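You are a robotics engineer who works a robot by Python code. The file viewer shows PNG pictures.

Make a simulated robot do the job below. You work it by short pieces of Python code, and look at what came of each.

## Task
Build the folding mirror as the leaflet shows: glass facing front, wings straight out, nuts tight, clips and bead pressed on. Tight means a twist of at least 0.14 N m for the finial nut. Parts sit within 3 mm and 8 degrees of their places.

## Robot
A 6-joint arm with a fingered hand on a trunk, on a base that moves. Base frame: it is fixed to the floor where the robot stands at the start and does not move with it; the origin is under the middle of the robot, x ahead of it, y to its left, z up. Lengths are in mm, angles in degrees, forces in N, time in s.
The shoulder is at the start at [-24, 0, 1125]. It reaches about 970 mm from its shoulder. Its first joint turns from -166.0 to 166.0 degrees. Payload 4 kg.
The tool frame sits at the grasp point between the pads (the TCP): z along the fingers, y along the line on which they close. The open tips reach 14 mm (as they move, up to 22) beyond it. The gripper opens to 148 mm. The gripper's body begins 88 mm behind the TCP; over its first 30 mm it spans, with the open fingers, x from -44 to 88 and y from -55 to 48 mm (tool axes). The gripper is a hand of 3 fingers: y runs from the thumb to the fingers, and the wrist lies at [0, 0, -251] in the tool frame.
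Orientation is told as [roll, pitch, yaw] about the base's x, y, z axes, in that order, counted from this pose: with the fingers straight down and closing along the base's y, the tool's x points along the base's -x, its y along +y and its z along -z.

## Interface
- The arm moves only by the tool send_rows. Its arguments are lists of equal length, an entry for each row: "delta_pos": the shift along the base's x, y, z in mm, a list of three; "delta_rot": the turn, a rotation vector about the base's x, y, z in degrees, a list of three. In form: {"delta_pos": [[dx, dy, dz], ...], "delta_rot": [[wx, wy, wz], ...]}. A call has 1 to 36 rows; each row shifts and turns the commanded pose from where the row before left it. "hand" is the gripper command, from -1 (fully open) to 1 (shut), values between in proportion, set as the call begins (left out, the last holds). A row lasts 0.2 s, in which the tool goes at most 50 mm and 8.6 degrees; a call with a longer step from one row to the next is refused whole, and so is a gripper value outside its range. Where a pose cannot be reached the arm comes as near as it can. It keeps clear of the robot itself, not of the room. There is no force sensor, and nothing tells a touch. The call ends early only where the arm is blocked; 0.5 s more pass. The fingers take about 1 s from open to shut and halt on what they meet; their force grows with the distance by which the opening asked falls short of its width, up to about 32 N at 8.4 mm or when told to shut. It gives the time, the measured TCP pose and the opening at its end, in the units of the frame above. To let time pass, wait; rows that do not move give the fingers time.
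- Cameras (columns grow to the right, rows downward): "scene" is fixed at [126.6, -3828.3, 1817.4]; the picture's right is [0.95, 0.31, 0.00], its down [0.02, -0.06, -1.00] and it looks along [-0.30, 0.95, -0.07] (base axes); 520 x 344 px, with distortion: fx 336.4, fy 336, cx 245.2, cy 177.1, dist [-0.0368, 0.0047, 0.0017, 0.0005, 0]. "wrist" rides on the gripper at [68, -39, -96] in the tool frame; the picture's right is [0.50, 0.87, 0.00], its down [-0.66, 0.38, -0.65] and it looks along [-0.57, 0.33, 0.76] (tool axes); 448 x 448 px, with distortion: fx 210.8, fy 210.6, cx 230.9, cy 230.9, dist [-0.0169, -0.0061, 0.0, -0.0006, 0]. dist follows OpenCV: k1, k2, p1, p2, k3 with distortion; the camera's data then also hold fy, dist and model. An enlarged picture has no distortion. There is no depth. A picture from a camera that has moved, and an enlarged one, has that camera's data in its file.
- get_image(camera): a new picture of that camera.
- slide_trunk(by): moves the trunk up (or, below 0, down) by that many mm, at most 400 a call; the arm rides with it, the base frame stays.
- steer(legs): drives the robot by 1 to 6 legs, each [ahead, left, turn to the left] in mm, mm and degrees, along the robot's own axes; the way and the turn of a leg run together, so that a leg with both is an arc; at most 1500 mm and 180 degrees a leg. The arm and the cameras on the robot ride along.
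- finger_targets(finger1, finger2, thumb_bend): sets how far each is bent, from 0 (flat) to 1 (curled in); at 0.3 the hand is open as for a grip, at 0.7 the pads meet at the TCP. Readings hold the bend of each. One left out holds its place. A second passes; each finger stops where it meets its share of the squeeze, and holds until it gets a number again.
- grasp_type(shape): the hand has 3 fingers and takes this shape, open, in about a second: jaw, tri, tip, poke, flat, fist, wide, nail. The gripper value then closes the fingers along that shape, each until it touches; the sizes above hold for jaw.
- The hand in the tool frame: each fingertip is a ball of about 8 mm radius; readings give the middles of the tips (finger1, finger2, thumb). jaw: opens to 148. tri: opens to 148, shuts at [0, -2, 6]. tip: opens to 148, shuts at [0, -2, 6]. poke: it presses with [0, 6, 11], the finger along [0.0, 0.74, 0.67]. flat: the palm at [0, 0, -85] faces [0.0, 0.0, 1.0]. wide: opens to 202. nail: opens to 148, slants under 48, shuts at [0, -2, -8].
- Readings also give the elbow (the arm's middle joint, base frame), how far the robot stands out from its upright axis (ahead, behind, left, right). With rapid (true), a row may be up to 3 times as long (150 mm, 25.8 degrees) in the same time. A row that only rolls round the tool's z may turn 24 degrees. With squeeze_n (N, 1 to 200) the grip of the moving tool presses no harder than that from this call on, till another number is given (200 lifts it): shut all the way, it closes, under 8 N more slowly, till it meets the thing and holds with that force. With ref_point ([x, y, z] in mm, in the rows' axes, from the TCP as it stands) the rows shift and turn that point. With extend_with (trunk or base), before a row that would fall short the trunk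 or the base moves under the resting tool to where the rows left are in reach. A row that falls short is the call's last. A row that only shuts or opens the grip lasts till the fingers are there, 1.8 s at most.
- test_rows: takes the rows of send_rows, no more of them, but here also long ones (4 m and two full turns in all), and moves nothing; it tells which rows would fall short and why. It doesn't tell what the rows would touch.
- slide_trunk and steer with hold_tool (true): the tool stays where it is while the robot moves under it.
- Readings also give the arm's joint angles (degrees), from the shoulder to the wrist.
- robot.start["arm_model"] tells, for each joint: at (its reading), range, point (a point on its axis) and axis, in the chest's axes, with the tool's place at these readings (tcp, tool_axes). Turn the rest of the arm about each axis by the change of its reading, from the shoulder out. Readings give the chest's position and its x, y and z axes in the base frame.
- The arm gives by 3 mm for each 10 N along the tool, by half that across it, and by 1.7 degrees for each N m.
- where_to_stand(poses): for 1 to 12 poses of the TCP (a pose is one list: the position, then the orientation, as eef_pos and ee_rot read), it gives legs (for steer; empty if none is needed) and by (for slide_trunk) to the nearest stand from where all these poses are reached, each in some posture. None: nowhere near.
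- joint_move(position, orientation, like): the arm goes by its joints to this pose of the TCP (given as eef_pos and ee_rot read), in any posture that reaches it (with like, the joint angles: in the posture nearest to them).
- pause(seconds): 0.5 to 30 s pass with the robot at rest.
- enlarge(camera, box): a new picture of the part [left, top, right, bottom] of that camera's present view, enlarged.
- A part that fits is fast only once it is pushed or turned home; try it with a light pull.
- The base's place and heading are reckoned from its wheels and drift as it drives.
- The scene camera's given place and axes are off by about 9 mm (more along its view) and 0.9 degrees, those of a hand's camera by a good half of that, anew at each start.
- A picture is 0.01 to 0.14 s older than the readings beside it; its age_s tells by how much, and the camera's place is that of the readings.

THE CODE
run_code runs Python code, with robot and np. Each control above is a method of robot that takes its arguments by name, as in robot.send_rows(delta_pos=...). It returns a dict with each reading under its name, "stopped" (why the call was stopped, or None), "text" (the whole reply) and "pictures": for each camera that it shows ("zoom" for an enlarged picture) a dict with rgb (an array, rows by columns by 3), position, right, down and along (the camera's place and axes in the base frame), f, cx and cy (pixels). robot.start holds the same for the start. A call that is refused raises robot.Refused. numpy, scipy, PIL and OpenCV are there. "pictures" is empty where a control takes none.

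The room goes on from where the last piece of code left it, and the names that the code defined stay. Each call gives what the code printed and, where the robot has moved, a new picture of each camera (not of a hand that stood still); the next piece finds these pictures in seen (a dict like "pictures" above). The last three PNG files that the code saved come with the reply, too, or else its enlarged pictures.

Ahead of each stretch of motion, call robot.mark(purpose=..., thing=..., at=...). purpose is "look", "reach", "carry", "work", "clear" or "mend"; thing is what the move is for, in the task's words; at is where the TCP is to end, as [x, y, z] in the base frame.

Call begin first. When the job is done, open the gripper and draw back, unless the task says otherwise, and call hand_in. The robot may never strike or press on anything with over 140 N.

Request:
begin()

```text
The code runs in /workdir/runs/start0.
t: 0.0
eef_pos: [272.8, -212.7, 1061.5]
ee_rot: [0.1, 0.1, 0.0]
gripper_width: 148.0
shape: jaw
bend: [0.3, 0.3, 0.3]
fingertips: [[71.3, 40.9, 6.1], [-71.2, 41.4, 6.4], [-0.3, -82.1, 6.0]]
joint angles: [38.3, -1.1, 0.0, 123.3, 6.0, 52.0, -131.7]
elbow: [50.3, -17.7, 1492.9]
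trunk travel left (down, up): [-275.0, 42.0]
robot x, y, heading: [-0.9, -4.4, -0.2]
stands out: [355.0, 278.0, 331.0, 304.0]
chest position: [-55.5, -0.2, 1130.3]
chest axes: [[0.9912, 0.0, -0.1322], [0.0, 1.0, 0.0], [0.1322, 0.0, 0.9912]]
at 0 s; pictures: scene, wrist
```

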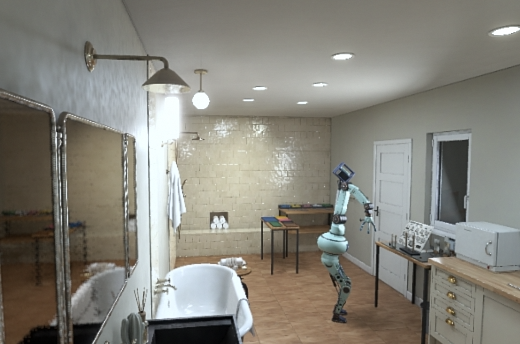

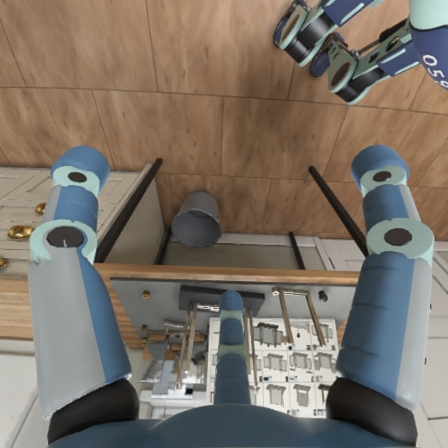

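```python
import numpy as np, json
print(robot.start.keys())
print(robot.start['arm_model'])
print(robot.start['text'])
for k,v in robot.start['pictures'].items():
    print(k, {kk:(vv if kk!='rgb' else vv.shape) for kk,vv in v.items()})
r=robot.enlarge(camera='scene', box=[370,205,460,275])
r2=robot.enlarge(camera='wrist', box=[100,260,360,440])
for rr in (r,r2):
  for k,v in rr['pictures'].items():
    print(k, {kk:(vv if kk!='rgb' else vv.shape) for kk,vv in v.items()})
```

```text
dict_keys(['stopped', 'text', 't', 'eef_pos', 'ee_rot', 'gripper_width', 'shape', 'bend', 'fingertips', 'joint angles', 'elbow', 'trunk travel left (down, up)', 'robot x, y, heading', 'stands out', 'chest position', 'chest axes', 'pictures', 'arm_model'])
{'at': [38.28, -1.13, 0.0, 123.3, 5.97, 52.0, -131.71], 'range': [[-164.0, 164.0], [-84.0, 118.0], [0.0, 0.0], [2.0, 147.0], [-164.0, 164.0], [-115.0, 115.0], [-172.0, 172.0]], 'point': [[30.0, 0.0, -167.5], [30.0, 0.0, 0.0], [28.3, 1.4, 112.3], [54.0, -19.0, 375.1], [143.4, -89.5, 348.4], [299.6, -212.7, 223.3], [308.9, -212.7, 153.9]], 'axis': [[0.0, 0.0, -1.0], [0.6195, 0.785, 0.0], [0.0, 0.0, 0.0], [0.6195, 0.785, 0.0], [0.6646, -0.5244, -0.5323], [0.6596, 0.7465, 0.0881], [0.1324, -0.0001, -0.9912]], 'slides': [False, False, False, False, False, False, False], 'tcp': [332.8, -212.7, -25.2], 'tool_axes': [[-0.9912, 0.0, -0.1324], [0.0, 1.0, -0.0001], [0.1324, -0.0001, -0.9912]]}
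t: 0.0
eef_pos: [272.8, -212.7, 1061.5]
ee_rot: [0.1, 0.1, 0.0]
gripper_width: 148.0
shape: jaw
bend: [0.3, 0.3, 0.3]
fingertips: [[71.3, 40.9, 6.1], [-71.2, 41.4, 6.4], [-0.3, -82.1, 6.0]]
joint angles: [38.3, -1.1, 0.0, 123.3, 6.0, 52.0, -131.7]
elbow: [50.3, -17.7, 1492.9]
trunk travel left (down, up): [-275.0, 42.0]
robot x, y, heading: [-0.9, -4.4, -0.2]
stands out: [355.0, 278.0, 331.0, 304.0]
chest position: [-55.5, -0.2, 1130.3]
chest axes: [[0.9912, 0.0, -0.1322], [0.0, 1.0, 0.0], [0.1322, 0.0, 0.9912]]
scene {'position': array([  126.6, -3828.3,  1817.4]), 'right': array([0.9522, 0.3053, 0.    ]), 'down': array([ 0.0201, -0.0628, -0.9978]), 'along': array([-0.3047,  0.9502, -0.0659]), 'f': 336.4, 'cx': 245.2, 'cy': 177.1, 'fy': 336.0, 'dist': array([-0.0368,  0.0047,  0.0017,  0.0005,  0.    ]), 'model': 'radial', 'age_s': 0.046, 'rgb': (344, 520, 3)}
wrist {'position': array([ 204.6, -250.8, 1157.6]), 'right': array([-0.5009,  0.8655, -0.0012]), 'down': array([0.6542, 0.3795, 0.6542]), 'along': array([ 0.5666,  0.3269, -0.7563]), 'f': 210.8, 'cx': 230.9, 'cy': 230.9, 'fy': 210.6, 'dist': array([-0.0169, -0.0061,  0.    , -0.0006,  0.    ]), 'model': 'radial', 'age_s': 0.043, 'rgb': (448, 448, 3)}
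zoom {'position': array([  126.6, -3828.3,  1817.4]), 'right': array([0.9522, 0.3053, 0.    ]), 'down': array([ 0.0201, -0.0628, -0.9978]), 'along': array([-0.3047,  0.9502, -0.0659]), 'f': 1635.7, 'cx': -575.2, 'cy': -136.1, 'age_s': 0.046, 'rgb': (347, 520, 3)}
zoom {'position': array([ 204.6, -250.8, 1157.6]), 'right': array([-0.5009,  0.8655, -0.0012]), 'down': array([0.6542, 0.3795, 0.6542]), 'along': array([ 0.5666,  0.3269, -0.7563]), 'f': 349.3, 'cx': 224.9, 'cy': 19.3, 'age_s': 0.043, 'rgb': (448, 448, 3)}
at 0 s; pictures: 002_zoom.png, 003_zoom.png
```

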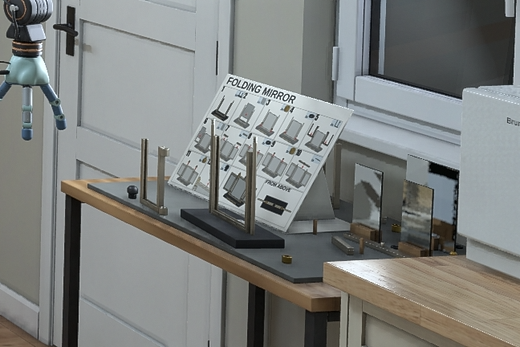

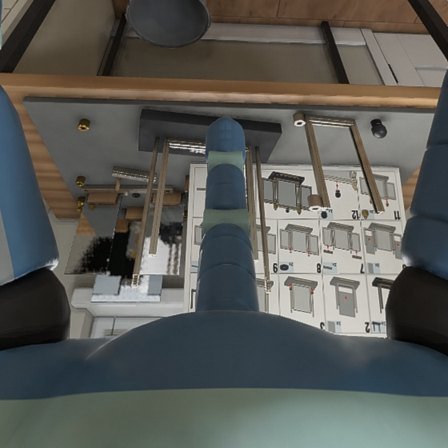

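```python
from PIL import Image
import cv2
def save(rgb,name,rot=0,scale=1):
    im=Image.fromarray(np.asarray(rgb).astype(np.uint8))
    if rot: im=im.rotate(rot,expand=True)
    if scale!=1: im=im.resize((int(im.width*scale),int(im.height*scale)),Image.LANCZOS)
    im.save(name)
def zoom(cam,box):
    return robot.enlarge(camera=cam, box=box)['pictures']['zoom']
z1=zoom('scene',[396,216,436,252]); save(z1['rgb'],'a.png',scale=2)
z2=zoom('wrist',[255,310,345,400]); save(z2['rgb'],'b.png',rot=180,scale=2)
z3=zoom('wrist',[130,300,230,400]); save(z3['rgb'],'c.png',rot=180,scale=2)
```

```text
at 0 s; pictures: a.png, b.png, c.png
```

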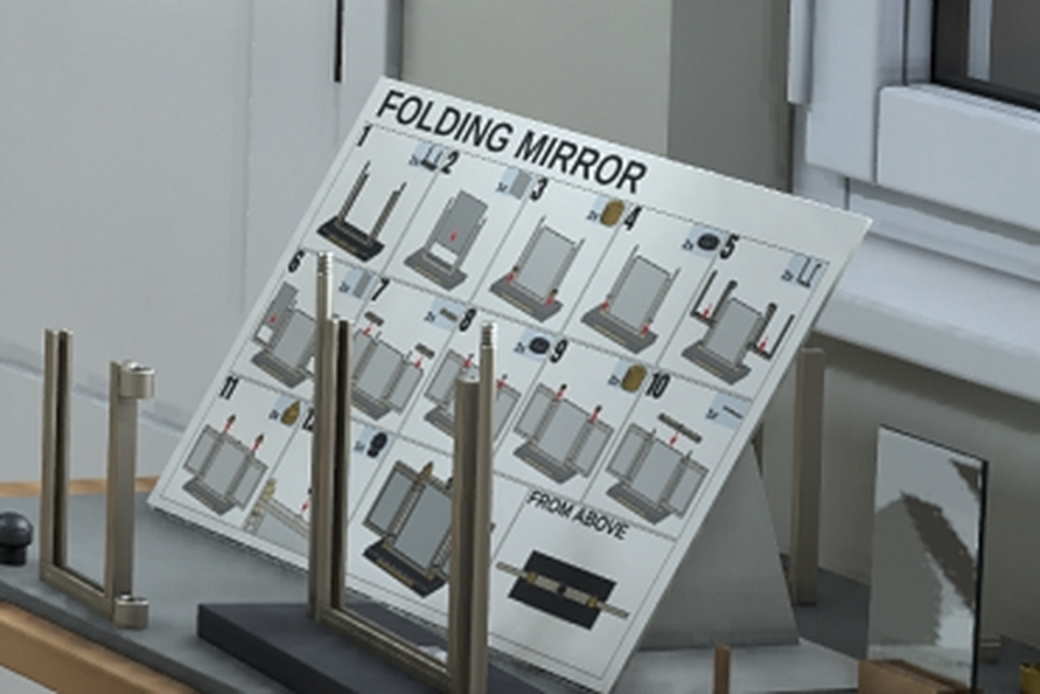

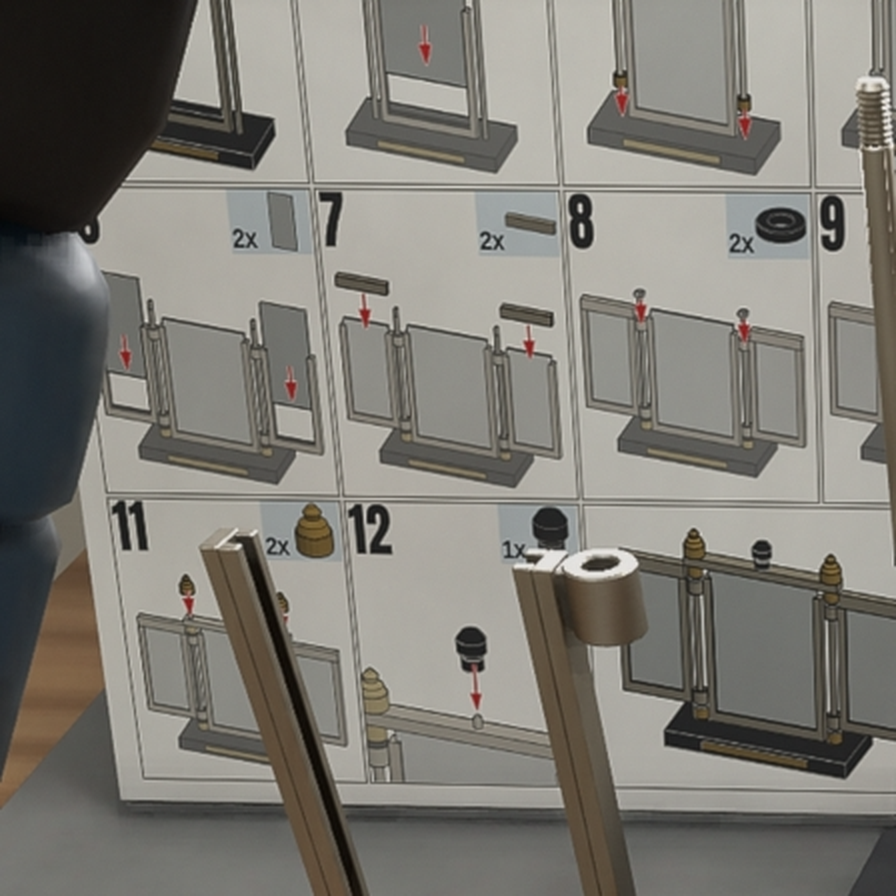

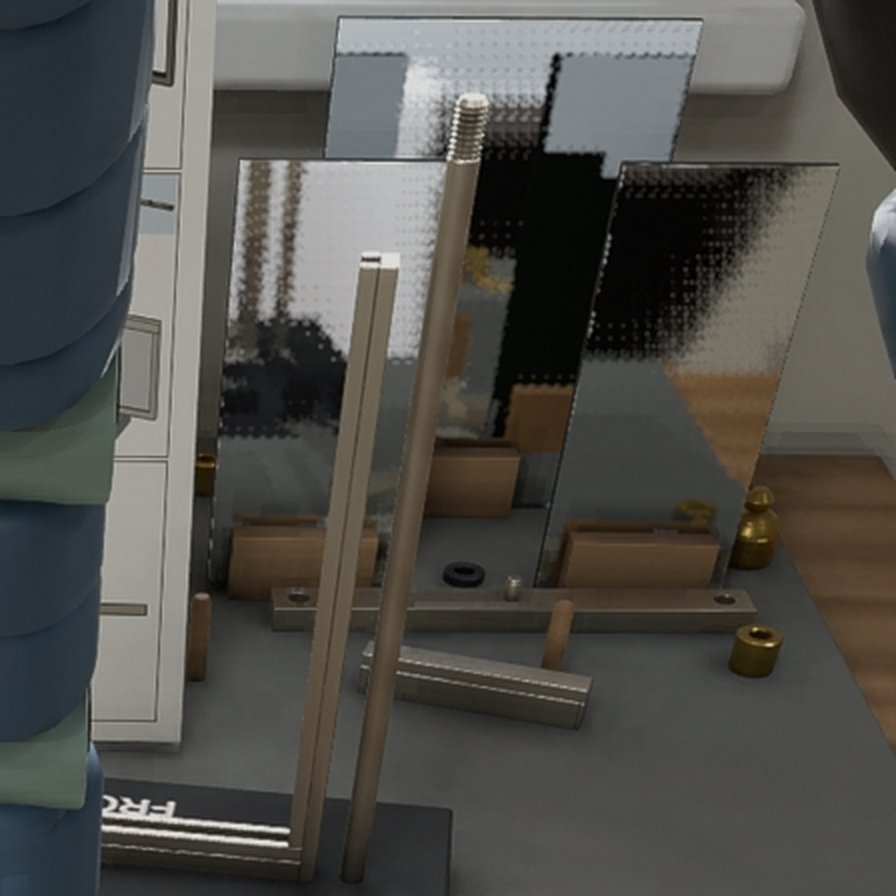

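```python
z2=zoom('wrist',[245,355,320,430]); save(z2['rgb'],'a.png',rot=180,scale=2)
z3=zoom('wrist',[170,265,275,370]); save(z3['rgb'],'b.png',rot=180,scale=2)
z3=zoom('wrist',[255,270,345,360]); save(z3['rgb'],'c.png',rot=180,scale=2)
```

```text
at 0 s; pictures: a.png, b.png, c.png
```

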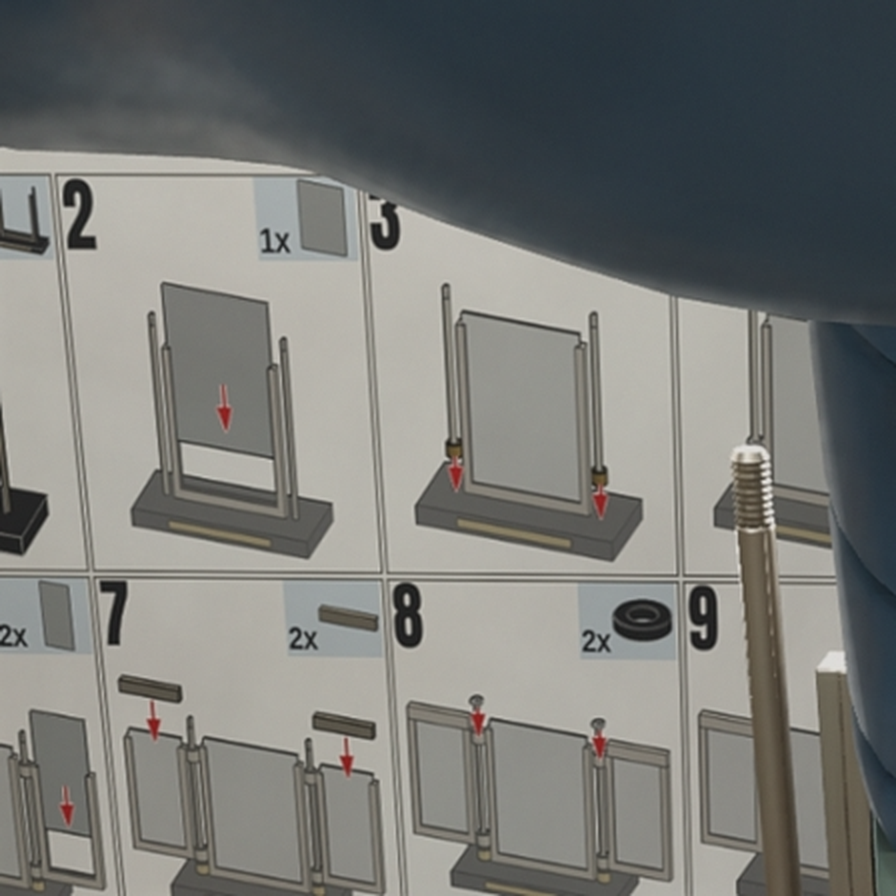

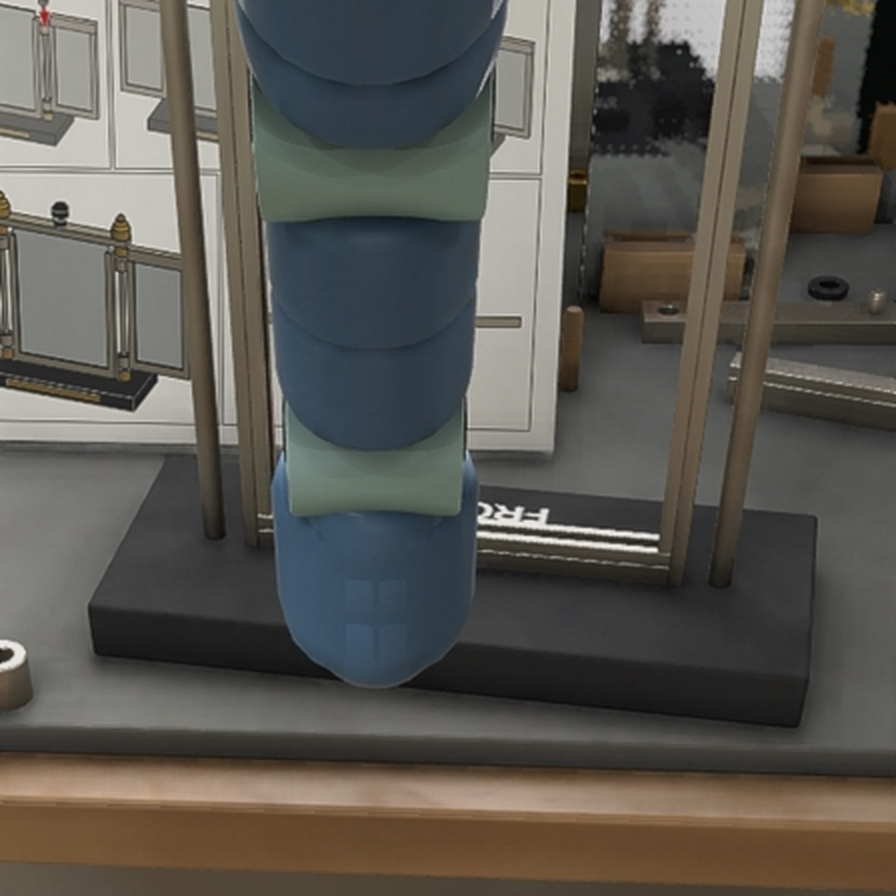

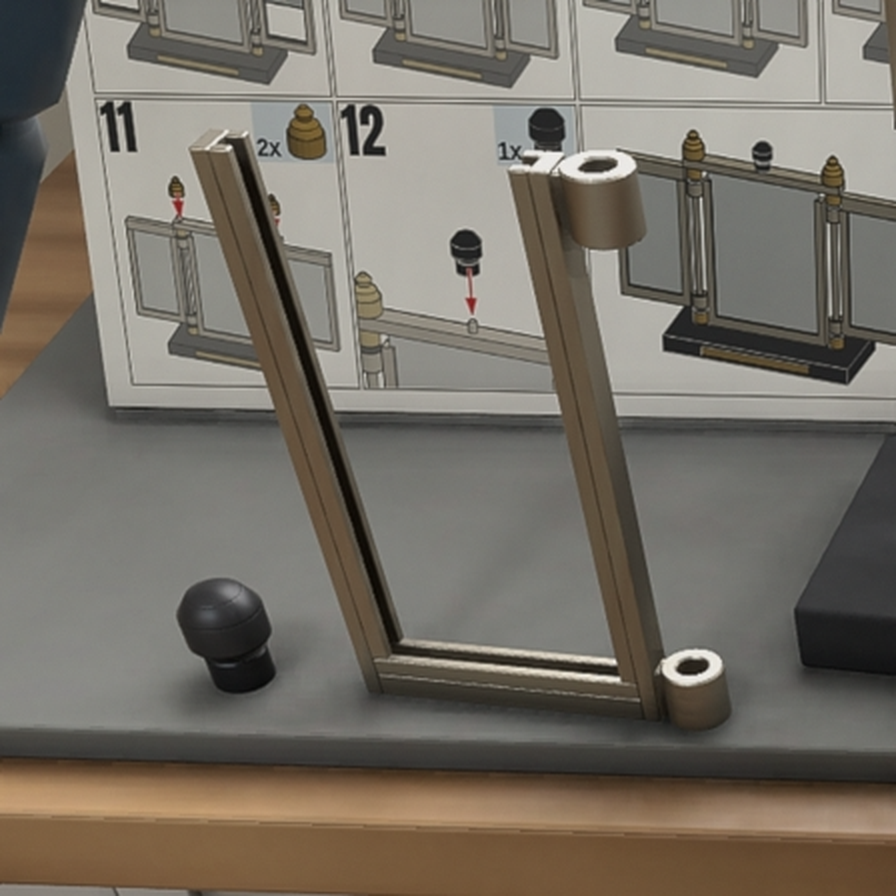

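```python
z1=zoom('scene',[372,222,422,262]); save(z1['rgb'],'a.png',scale=2)
z1=zoom('scene',[410,225,465,265]); save(z1['rgb'],'b.png',scale=2)
z1=zoom('scene',[310,150,470,340]); save(z1['rgb'],'c.png',scale=2)
```

```text
at 0 s; pictures: a.png, b.png, c.png
```

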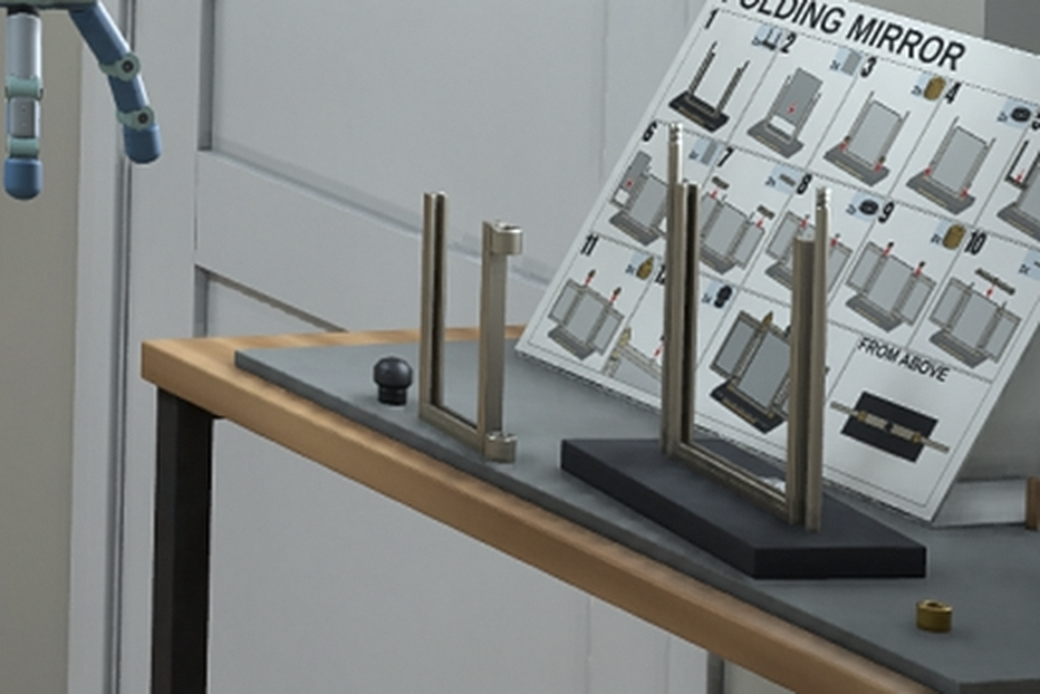

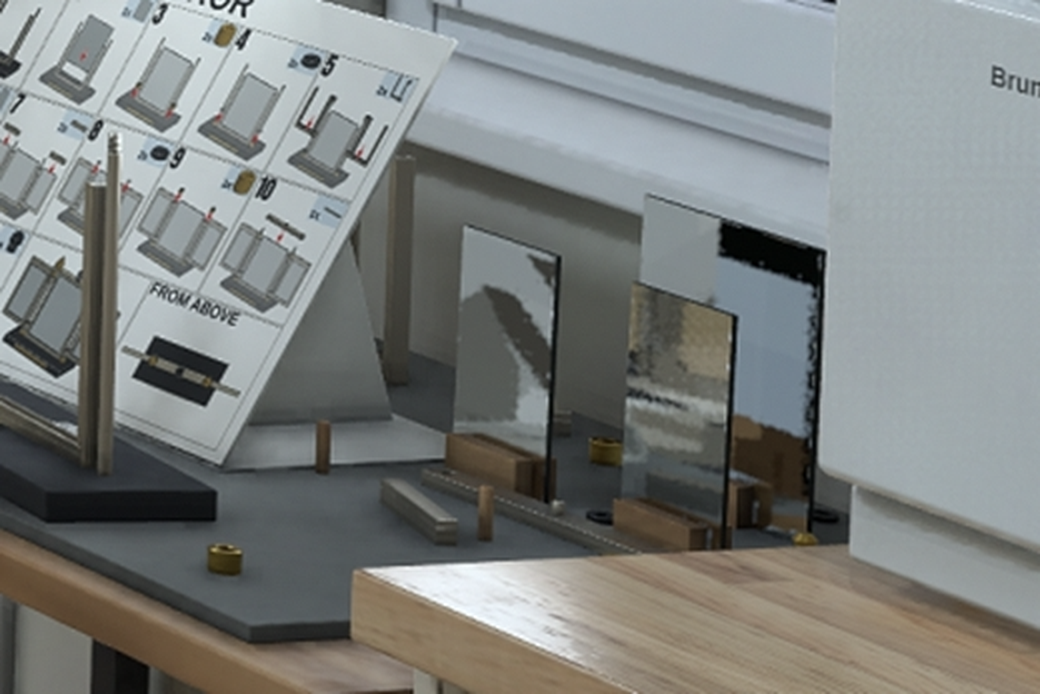

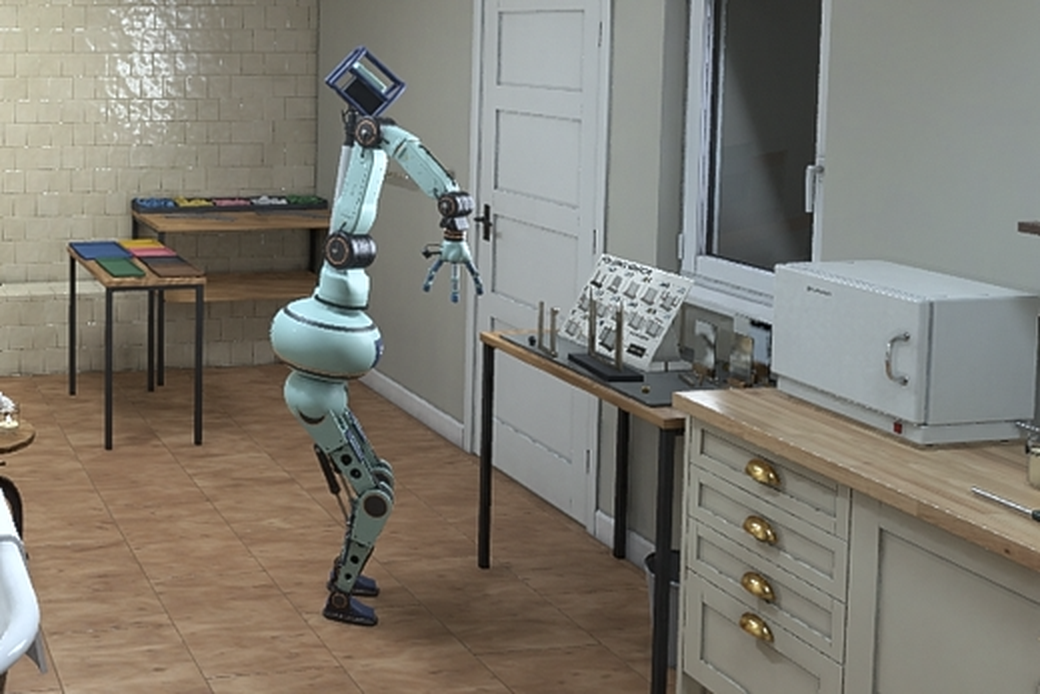

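```python
from scipy.spatial.transform import Rotation as Rot
from scipy.optimize import least_squares
np.set_printoptions(precision=2,suppress=True,linewidth=160)
def ray(p,u,v):
    if 'dist' in p:
        K=np.array([[p['f'],0,p['cx']],[0,p['fy'],p['cy']],[0,0,1]])
        x,y=cv2.undistortPoints(np.array([[[u,v]]],float),K,p['dist'])[0,0]
    else:
        x=(u-p['cx'])/p['f']; y=(v-p['cy'])/p['f']
    d=p['along']+x*p['right']+y*p['down']
    return p['position'].copy(),d/np.linalg.norm(d)
def tri(rays):
    A=np.zeros((3,3));b=np.zeros(3)
    for o,d in rays:
        M=np.eye(3)-np.outer(d,d);A+=M;b+=M@o
    X=np.linalg.solve(A,b)
    return X,[round(float(np.linalg.norm(np.cross(X-o,d))),2) for o,d in rays]
def onz(r,z):
    o,d=r; return o+d*(z-o[2])/d[2]
S1=zoom('scene',[372,222,422,262]); S2=zoom('scene',[410,225,465,265])
W1=zoom('wrist',[255,310,345,400]); W2=zoom('wrist',[130,300,230,400]); W3=zoom('wrist',[170,265,275,370]); W4=zoom('wrist',[255,270,345,360])
def rs(p,u,v): return ray(p,(u+.5)/2-.5,(v+.5)/2-.5)
def rw(p,u,v): return ray(p,447-((u+.5)/2-.5),447-((v+.5)/2-.5))
print('postL top',tri([rs(S1,676,124),rw(W1,871,82)]))
print('postR top',tri([rs(S1,823,188),rw(W2,472,98)]))
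print('postR bot',tri([rs(S1,814,527),rw(W2,352,878)]))
print('wing knuckle top',tri([rs(S1,507,229),rw(W4,598,165)]))
print('wing knuckle low top',tri([rs(S1,499,437),rw(W4,693,665)]))
print('bead top',tri([rs(S1,393,357),rw(W4,220,590)]))
print('base corner near right top',tri([rs(S1,752,548),rw(W3,808,675)]))
print('base corner near left top',tri([rs(S1,561,441),rw(W3,89,605)]))
print('base corner far right top',tri([rs(S1,925,547),rw(W3,817,517)]))
print('base corner near right bot',tri([rs(S1,752,578),rw(W3,800,726)]))
print('glassA top L',tri([rs(S2,464,225),rw(W2,240,159)]))
print('glassB top L',tri([rs(S2,634,282),rw(W2,622,164)]))
print('glassB top R',tri([rs(S2,735,316),rw(W2,838,164)]))
print('glassC top L',tri([rs(S2,646,194),rw(W2,338,17)]))
print('glassC top R',tri([rs(S2,824,250),rw(W2,702,18)]))
print('leaflet BR',tri([rs(S2,220,466),rw(W2,181,742)]))
```

```text
postL top (array([ 696.28,  101.81, 1028.44]), [10.2, 10.2])
postR top (array([ 752.38,  -72.56, 1030.49]), [10.05, 10.05])
postR bot (array([754.96, -72.13, 818.8 ]), [5.23, 5.23])
wing knuckle top (array([606.06, 133.74, 944.72]), [8.09, 8.09])
wing knuckle low top (array([605.75, 133.19, 806.25]), [5.73, 5.73])
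bead top (array([555.21, 272.65, 817.57]), [3.91, 3.91])
base corner near right top (array([ 715.24, -120.04,  817.46]), [7.09, 7.09])
base corner near left top (array([640.39, 119.45, 810.76]), [6.11, 6.11])
base corner far right top (array([813.14, -86.11, 817.74]), [7.16, 7.16])
base corner near right bot (array([ 715.39, -120.89,  798.77]), [6.27, 6.27])
glassA top L (array([975.16,  87.44, 954.35]), [10.64, 10.64])
glassB top L (array([1037.88,  -41.13,  955.5 ]), [10.43, 10.43])
glassB top R (array([1072.94, -112.44,  956.47]), [10.8, 10.8])
glassC top L (array([1074.11,   93.24,  980.57]), [11.24, 11.24])
glassC top R (array([1136.3 ,  -35.6 ,  982.18]), [11.4, 11.4])
leaflet BR (array([836.3 ,  31.88, 802.35]), [7.73, 7.73])
at 0 s; pictures: 016_zoom.png, 017_zoom.png, 018_zoom.png
```

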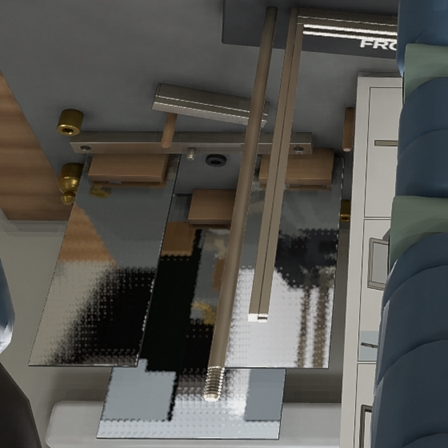

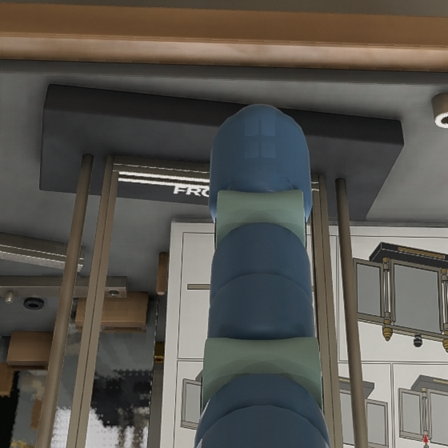

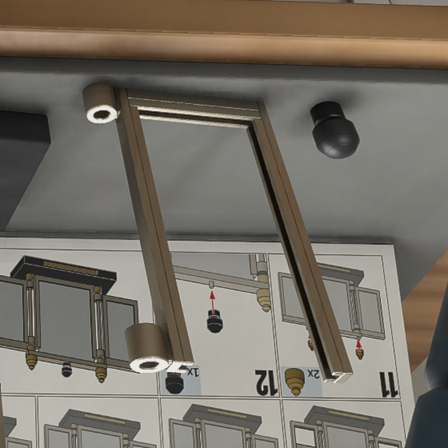

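```python
SH=zoom('scene',[352,200,392,236]); save(SH['rgb'],'a.png',scale=2)
def proj(p,X):
    d=np.asarray(X,float)-p['position']
    x=d@p['right']/(d@p['along']); y=d@p['down']/(d@p['along'])
    if 'dist' in p:
        k1,k2,p1,p2,k3=p['dist']; r2=x*x+y*y; s=1+k1*r2+k2*r2*r2
        x,y=x*s+2*p1*x*y+p2*(r2+2*x*x), y*s+p1*(r2+2*y*y)+2*p2*x*y
        return np.array([p['cx']+p['f']*x,p['cy']+p['fy']*y])
    return np.array([p['cx']+p['f']*x,p['cy']+p['f']*y])
R0=np.diag([-1.,1,-1])
def Rtool(rpy): return Rot.from_euler('xyz',rpy,degrees=True).as_matrix()@R0
st=robot.start
Rt=Rtool(st['ee_rot']); P=np.array(st['eef_pos'])
for f in st['fingertips']:
    X=P+Rt@np.array(f); print(X, proj(SH,X)*2+.5, proj(st['pictures']['wrist'],X))
w=st['pictures']['wrist']
print(Rt.T@(w['position']-P), Rt.T@w['right'],Rt.T@w['down'],Rt.T@w['along'])
save(w['rgb'],'b.png',scale=2)
```

```text
[ 201.49 -171.79 1055.6 ] [264.21 538.67] [374.73 151.32]
[ 343.99 -171.29 1055.05] [543.47 557.05] [229.87 293.42]
[ 273.09 -294.79 1055.36] [412.51 596.86] [ 83.03 151.66]
[ 68.37 -37.93 -96.05] [0.5  0.87 0.  ] [-0.65  0.38 -0.65] [-0.57  0.33  0.76]
at 0 s; pictures: a.png, b.png
```

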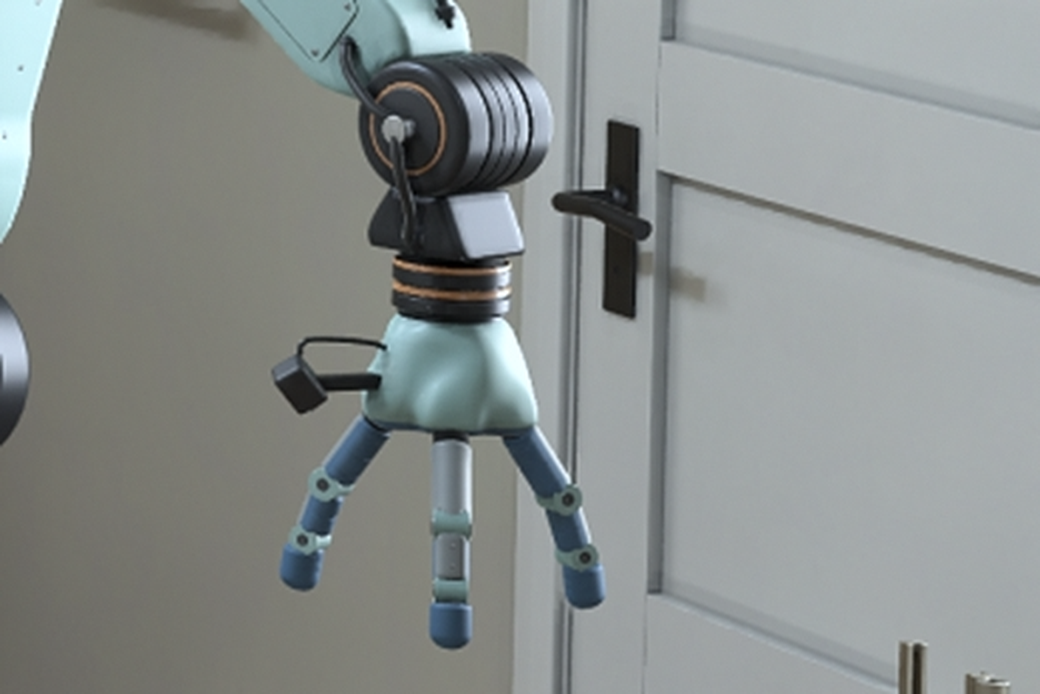

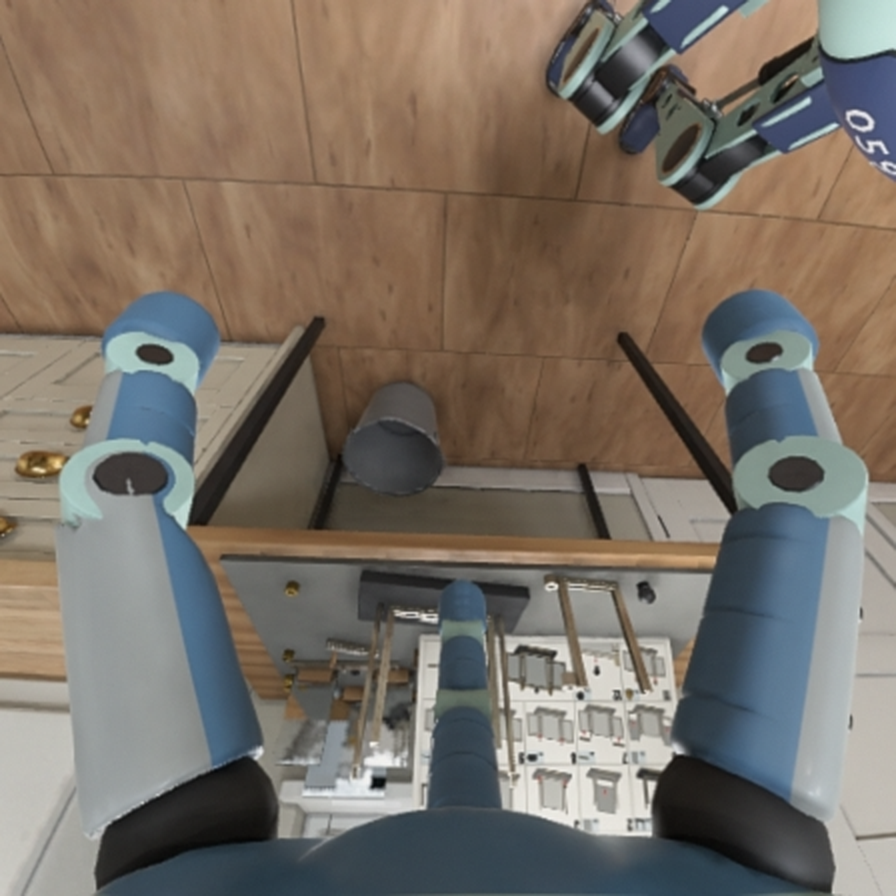

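```python
tips=[P+Rt@np.array(f) for f in st['fingertips']]
obs=np.array([[301,571],[585,590],[451,630]])
def corr(p,w):
    Rm=Rot.from_rotvec(w).as_matrix(); q=dict(p)
    for k in('right','down','along'): q[k]=Rm@p[k]
    return q
def res(w):
    q=corr(SH,w); return np.r_[np.concatenate([proj(q,X)*2+.5-o for X,o in zip(tips,obs)]), w@SH['along']*200]
sol=least_squares(res,np.zeros(3)); WS=sol.x; print(np.degrees(WS),res(WS))
S1c=corr(S1,WS);S2c=corr(S2,WS)
L=[('postL top',S1c,676,124,W1,871,82),('postR top',S1c,823,188,W2,472,98),('postR bot',S1c,814,527,W2,352,878),('knuckle top',S1c,507,229,W4,598,165),('knuckle low',S1c,499,437,W4,693,665),('bead',S1c,393,357,W4,220,590),('base NR',S1c,752,548,W3,808,675),('base NL',S1c,561,441,W3,89,605),('base FR',S1c,925,547,W3,817,517),('base NR bot',S1c,752,578,W3,800,726),('gA TL',S2c,464,225,W2,240,159),('gB TL',S2c,634,282,W2,622,164),('gB TR',S2c,735,316,W2,838,164),('gC TL',S2c,646,194,W2,338,17),('gC TR',S2c,824,250,W2,702,18),('leaf BR',S2c,220,466,W2,181,742)]
for n,a,u,v,b,u2,v2 in L: print(n,*tri([rs(a,u,v),rw(b,u2,v2)]))
# floor points
for n,u,v in[('leg R',320,319),('leg L',622,335),('leg RB',338,457),('leg LB',582,467),('tile a',0,175),('tile b',850,222),('cab foot',0,335)]:
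    print(n,onz(ray(w,u/2,v/2),0))
for n,u,v in[('mat NR',221,557),('mat N',715,570)]:
    print(n,onz(ray(w,u/2,v/2),800))
```

```text
[0.25 0.05 0.3 ] [ 1.5   0.16 -1.96  0.06  0.51 -0.21 -0.17]
postL top [ 670.9    84.39 1042.1 ] [2.69, 2.69]
postR top [ 728.86  -79.37 1042.25] [3.34, 3.34]
postR bot [730.61 -80.03 836.36] [2.76, 2.76]
knuckle top [579.16 107.43 963.77] [3.17, 3.17]
knuckle low [579.6  107.87 830.14] [4.59, 4.59]
bead [527.23 230.33 845.77] [2.81, 2.81]
base NR [ 691.79 -126.01  834.92] [5.21, 5.21]
base NL [614.06  96.68 833.41] [4.39, 4.39]
base FR [788.69 -92.61 834.41] [4.19, 4.19]
base NR bot [ 692.07 -126.81  816.63] [4.75, 4.75]
gA TL [948.84  76.62 967.84] [3.8, 3.8]
gB TL [1012.96  -46.55  967.75] [3.97, 3.97]
gB TR [1048.77 -115.37  968.09] [4.51, 4.51]
gC TL [1047.88   83.86  992.99] [3.8, 3.8]
gC TR [1111.39  -40.3   993.59] [4.36, 4.36]
leaf BR [810.15  20.11 820.48] [4.36, 4.36]
leg R [ 811.48 -362.41    0.  ]
leg L [419.69 407.26   0.  ]
leg RB [1275.7  -147.43    0.  ]
leg LB [872.06 644.33   0.  ]
tile a [  842.69 -1142.26     0.  ]
tile b [-94.28 689.31   0.  ]
cab foot [ 1327.64 -1182.37     0.  ]
mat NR [ 795.94 -300.42  800.  ]
mat N [467.87 327.64 800.  ]
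at 0 s; pictures: none, as the robot has not moved
```

```python
TH=np.radians(27.)
U=np.array([np.cos(TH),np.sin(TH),0]);V=np.array([-np.sin(TH),np.cos(TH),0]);Z=np.array([0,0,1.])
def uv(X): return np.array([X@U,X@V,X[2]])
def xy(u,v,z): return u*U+v*V+z*Z
def onplane(r,n,c):
    o,d=r; return o+d*(c-o@n)/(d@n)
S3=corr(zoom('scene',[396,216,436,252]),WS)
BL=tri([rs(S1c,516,350),rw(W4,108,408)]);print('leaf BL',uv(BL[0]),BL[1])
print('leaf TR',uv(onplane(rs(S3,871,217),V,-350)),'TL',uv(onplane(rs(S3,384,76),V,uv(BL[0])[1])))
S4=corr(zoom('scene',[310,150,470,340]),WS)
print('counter corner',uv(onplane(rs(S2c,355,570),V,-720)))
print('table corner L',uv(onz(rs(S1c,141,342),810)))
print('wing2 stile', [uv(onz(rs(S2c,397,384),818))])
poses=[list(xy(972,-470,978))+[0,0,-63],list(xy(972,-470,1100))+[0,0,-63],list(xy(625,-315,1210))+[0,0,109.5],list(xy(625,-315,1000))+[0,0,109.5],
       list(xy(574,-34,835))+[0,0,0],list(xy(900,-600,825))+[0,0,-63],list(xy(980,-300,825))+[0,0,-63],list(xy(950,-150,950))+[0,0,-63]]
for sub in (poses,poses[:4],poses[:1]):
    r=robot.where_to_stand(poses=[[float(x) for x in p] for p in sub]); print(r['text'])
```

```text
leaf BL [730.75  68.34 818.26] [2.97, 2.97]
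leaf TR [ 879.9  -350.   1076.87] TL [ 879.39   68.34 1076.19]
counter corner [ 532.78 -720.    874.19]
table corner L [499.78 148.05 810.  ]
wing2 stile [array([ 963.66, -203.63,  818.  ])]
legs: [[525.0, -150.0, 0.0], [0.0, 0.0, 15.0]]
by: 0.0
legs: [[525.0, -150.0, 0.0]]
by: 0.0
legs: [[525.0, -150.0, 0.0]]
by: 0.0
at 0 s; pictures: scene, wrist, 020_zoom.png, 021_zoom.png
```

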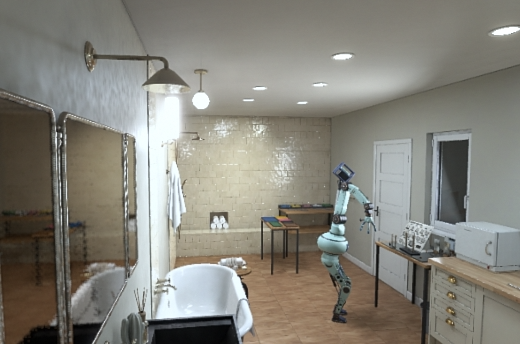

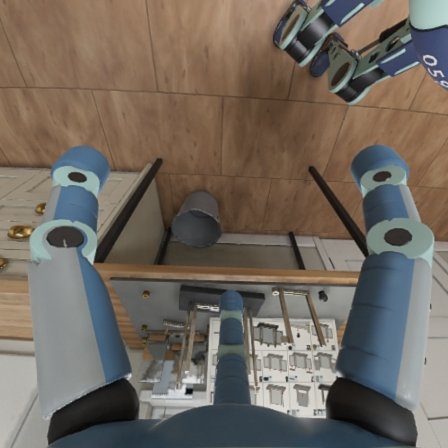

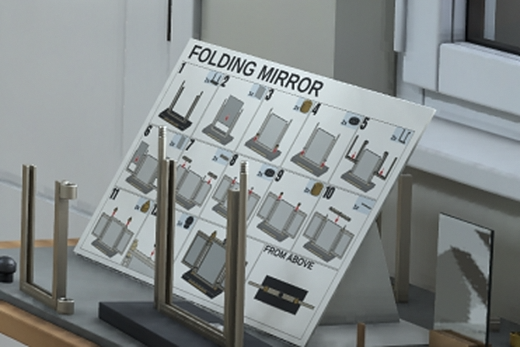

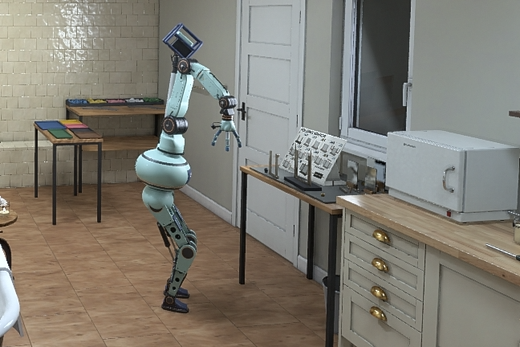

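```python
for n,u,v in[('mat NR',221,557),('mat N',715,570)]:
    print(n,uv(onz(ray(w,u/2,v/2),818)))
for n,u,v in[('table edge',200,545),('table edge',715,558)]:
    print(n,uv(onz(ray(w,u/2,v/2),810)))
LOG=[]
def keep(r,tag=''):
    global cur
    cur=r
    LOG.append((tag,{k:v for k,v in r.items() if k!='pictures'}))
    print(tag,'t',r['t'],'pos',r['eef_pos'],'uv',uv(np.array(r['eef_pos'])),'rot',r['ee_rot'],'w',r['gripper_width'],'j',r['joint angles'],'stop',r['stopped'])
    return r
robot.mark(purpose='reach',thing='centre glass',at=[float(x) for x in xy(523,-583,1061)])
r=keep(robot.steer(legs=[[334,-300,27.2]]),'steer')
print(r['text'])
```

```text
mat NR [ 547.41 -613.29  818.  ]
mat N [540.59  59.59 818.  ]
table edge [ 533.68 -640.08  810.  ]
table edge [524.21  55.68 810.  ]
steer t 3.5 pos [718.4, -274.6, 1060.4] uv [ 515.43 -570.82 1060.4 ] rot [0.0, -0.1, 27.2] w 148.0 j [38.3, -1.1, 0.0, 123.3, 6.0, 52.0, -131.7] stop None
t: 3.5
eef_pos: [718.4, -274.6, 1060.4]
ee_rot: [0.0, -0.1, 27.2]
gripper_width: 148.0
shape: jaw
bend: [0.3, 0.3, 0.3]
fingertips: [[71.3, 40.9, 6.1], [-71.2, 41.4, 6.4], [-0.3, -82.1, 6.0]]
joint angles: [38.3, -1.1, 0.0, 123.3, 6.0, 52.0, -131.7]
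elbow: [429.4, -207.5, 1495.2]
trunk travel left (down, up): [-275.0, 42.0]
robot x, y, heading: [378.6, -211.8, 27.2]
stands out: [355.0, 278.0, 331.0, 304.0]
chest position: [328.8, -233.9, 1129.6]
chest axes: [[0.8814, 0.4535, -0.1323], [-0.4575, 0.8892, 0.0002], [0.1177, 0.0604, 0.9912]]
at 4 s; pictures: scene, wrist
```

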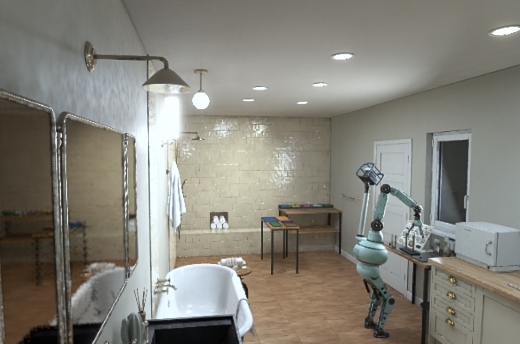

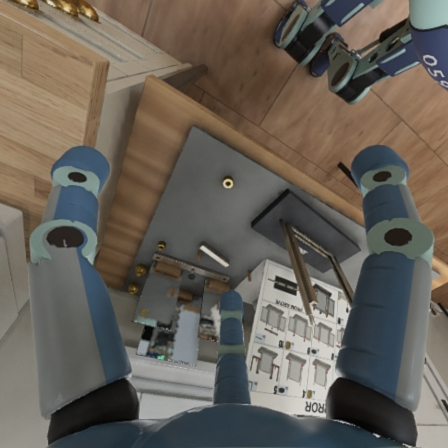

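```python
A1=zoom('wrist',[245,315,355,425]); save(A1['rgb'],'a.png',rot=180,scale=2)
A2=zoom('wrist',[120,230,250,360]); save(A2['rgb'],'b.png',rot=180,scale=2)
A3=zoom('scene',[345,190,475,340]); save(A3['rgb'],'c.png',scale=2)
```

```text
at 4 s; pictures: a.png, b.png, c.png
```

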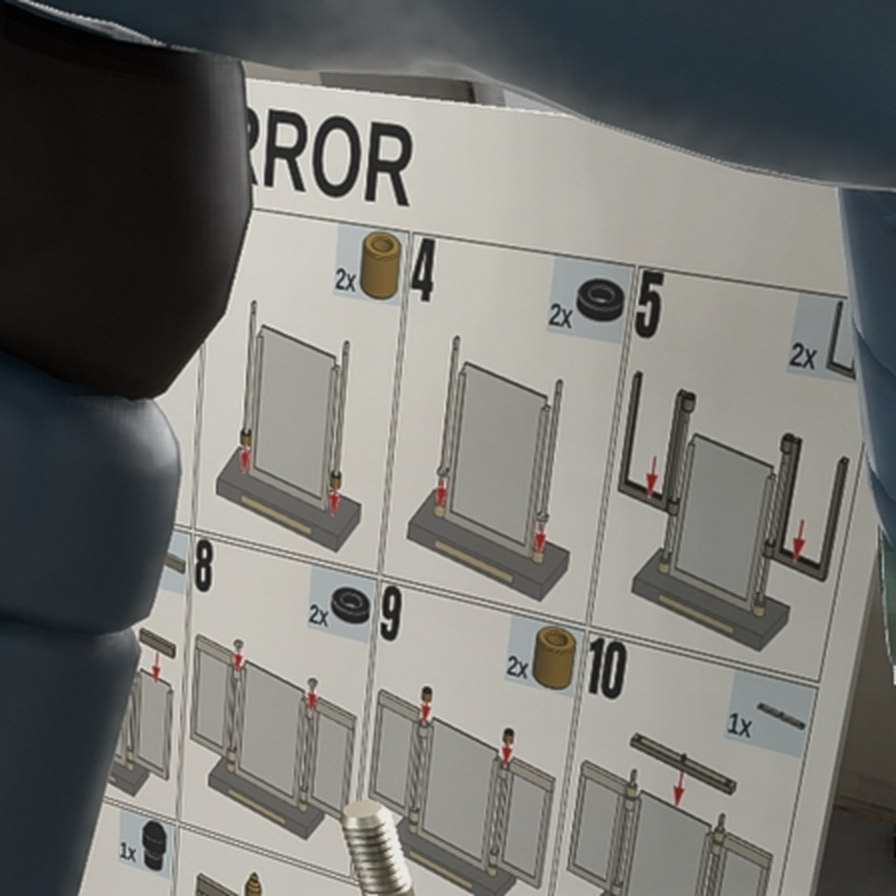

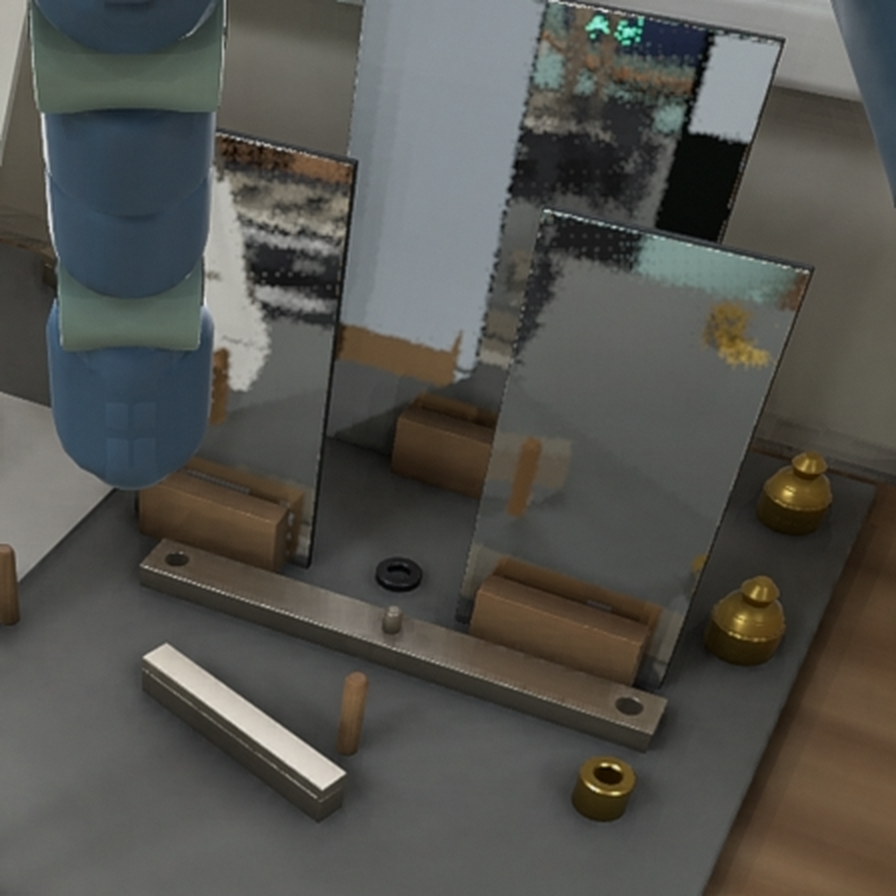

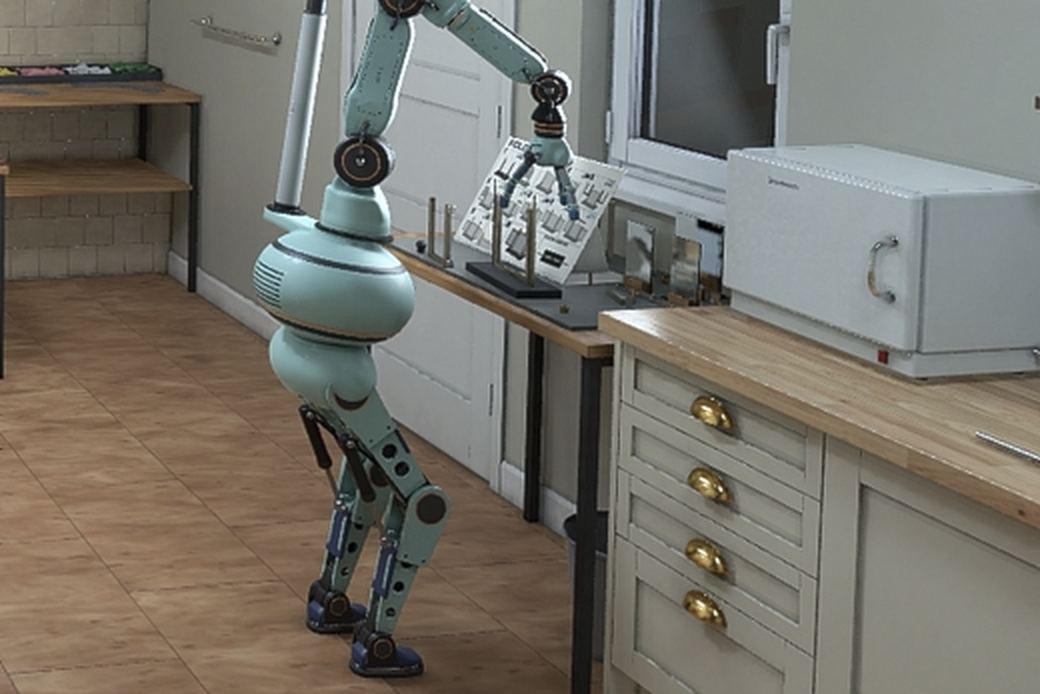

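```python
A4=zoom('wrist',[265,330,340,405]); save(A4['rgb'],'a.png',rot=180,scale=2)
A5=zoom('wrist',[245,255,320,330]); save(A5['rgb'],'b.png',rot=180,scale=2)
A6=zoom('wrist',[200,160,320,280]); save(A6['rgb'],'c.png',rot=180,scale=2)
```

```text
at 4 s; pictures: a.png, b.png, c.png
```

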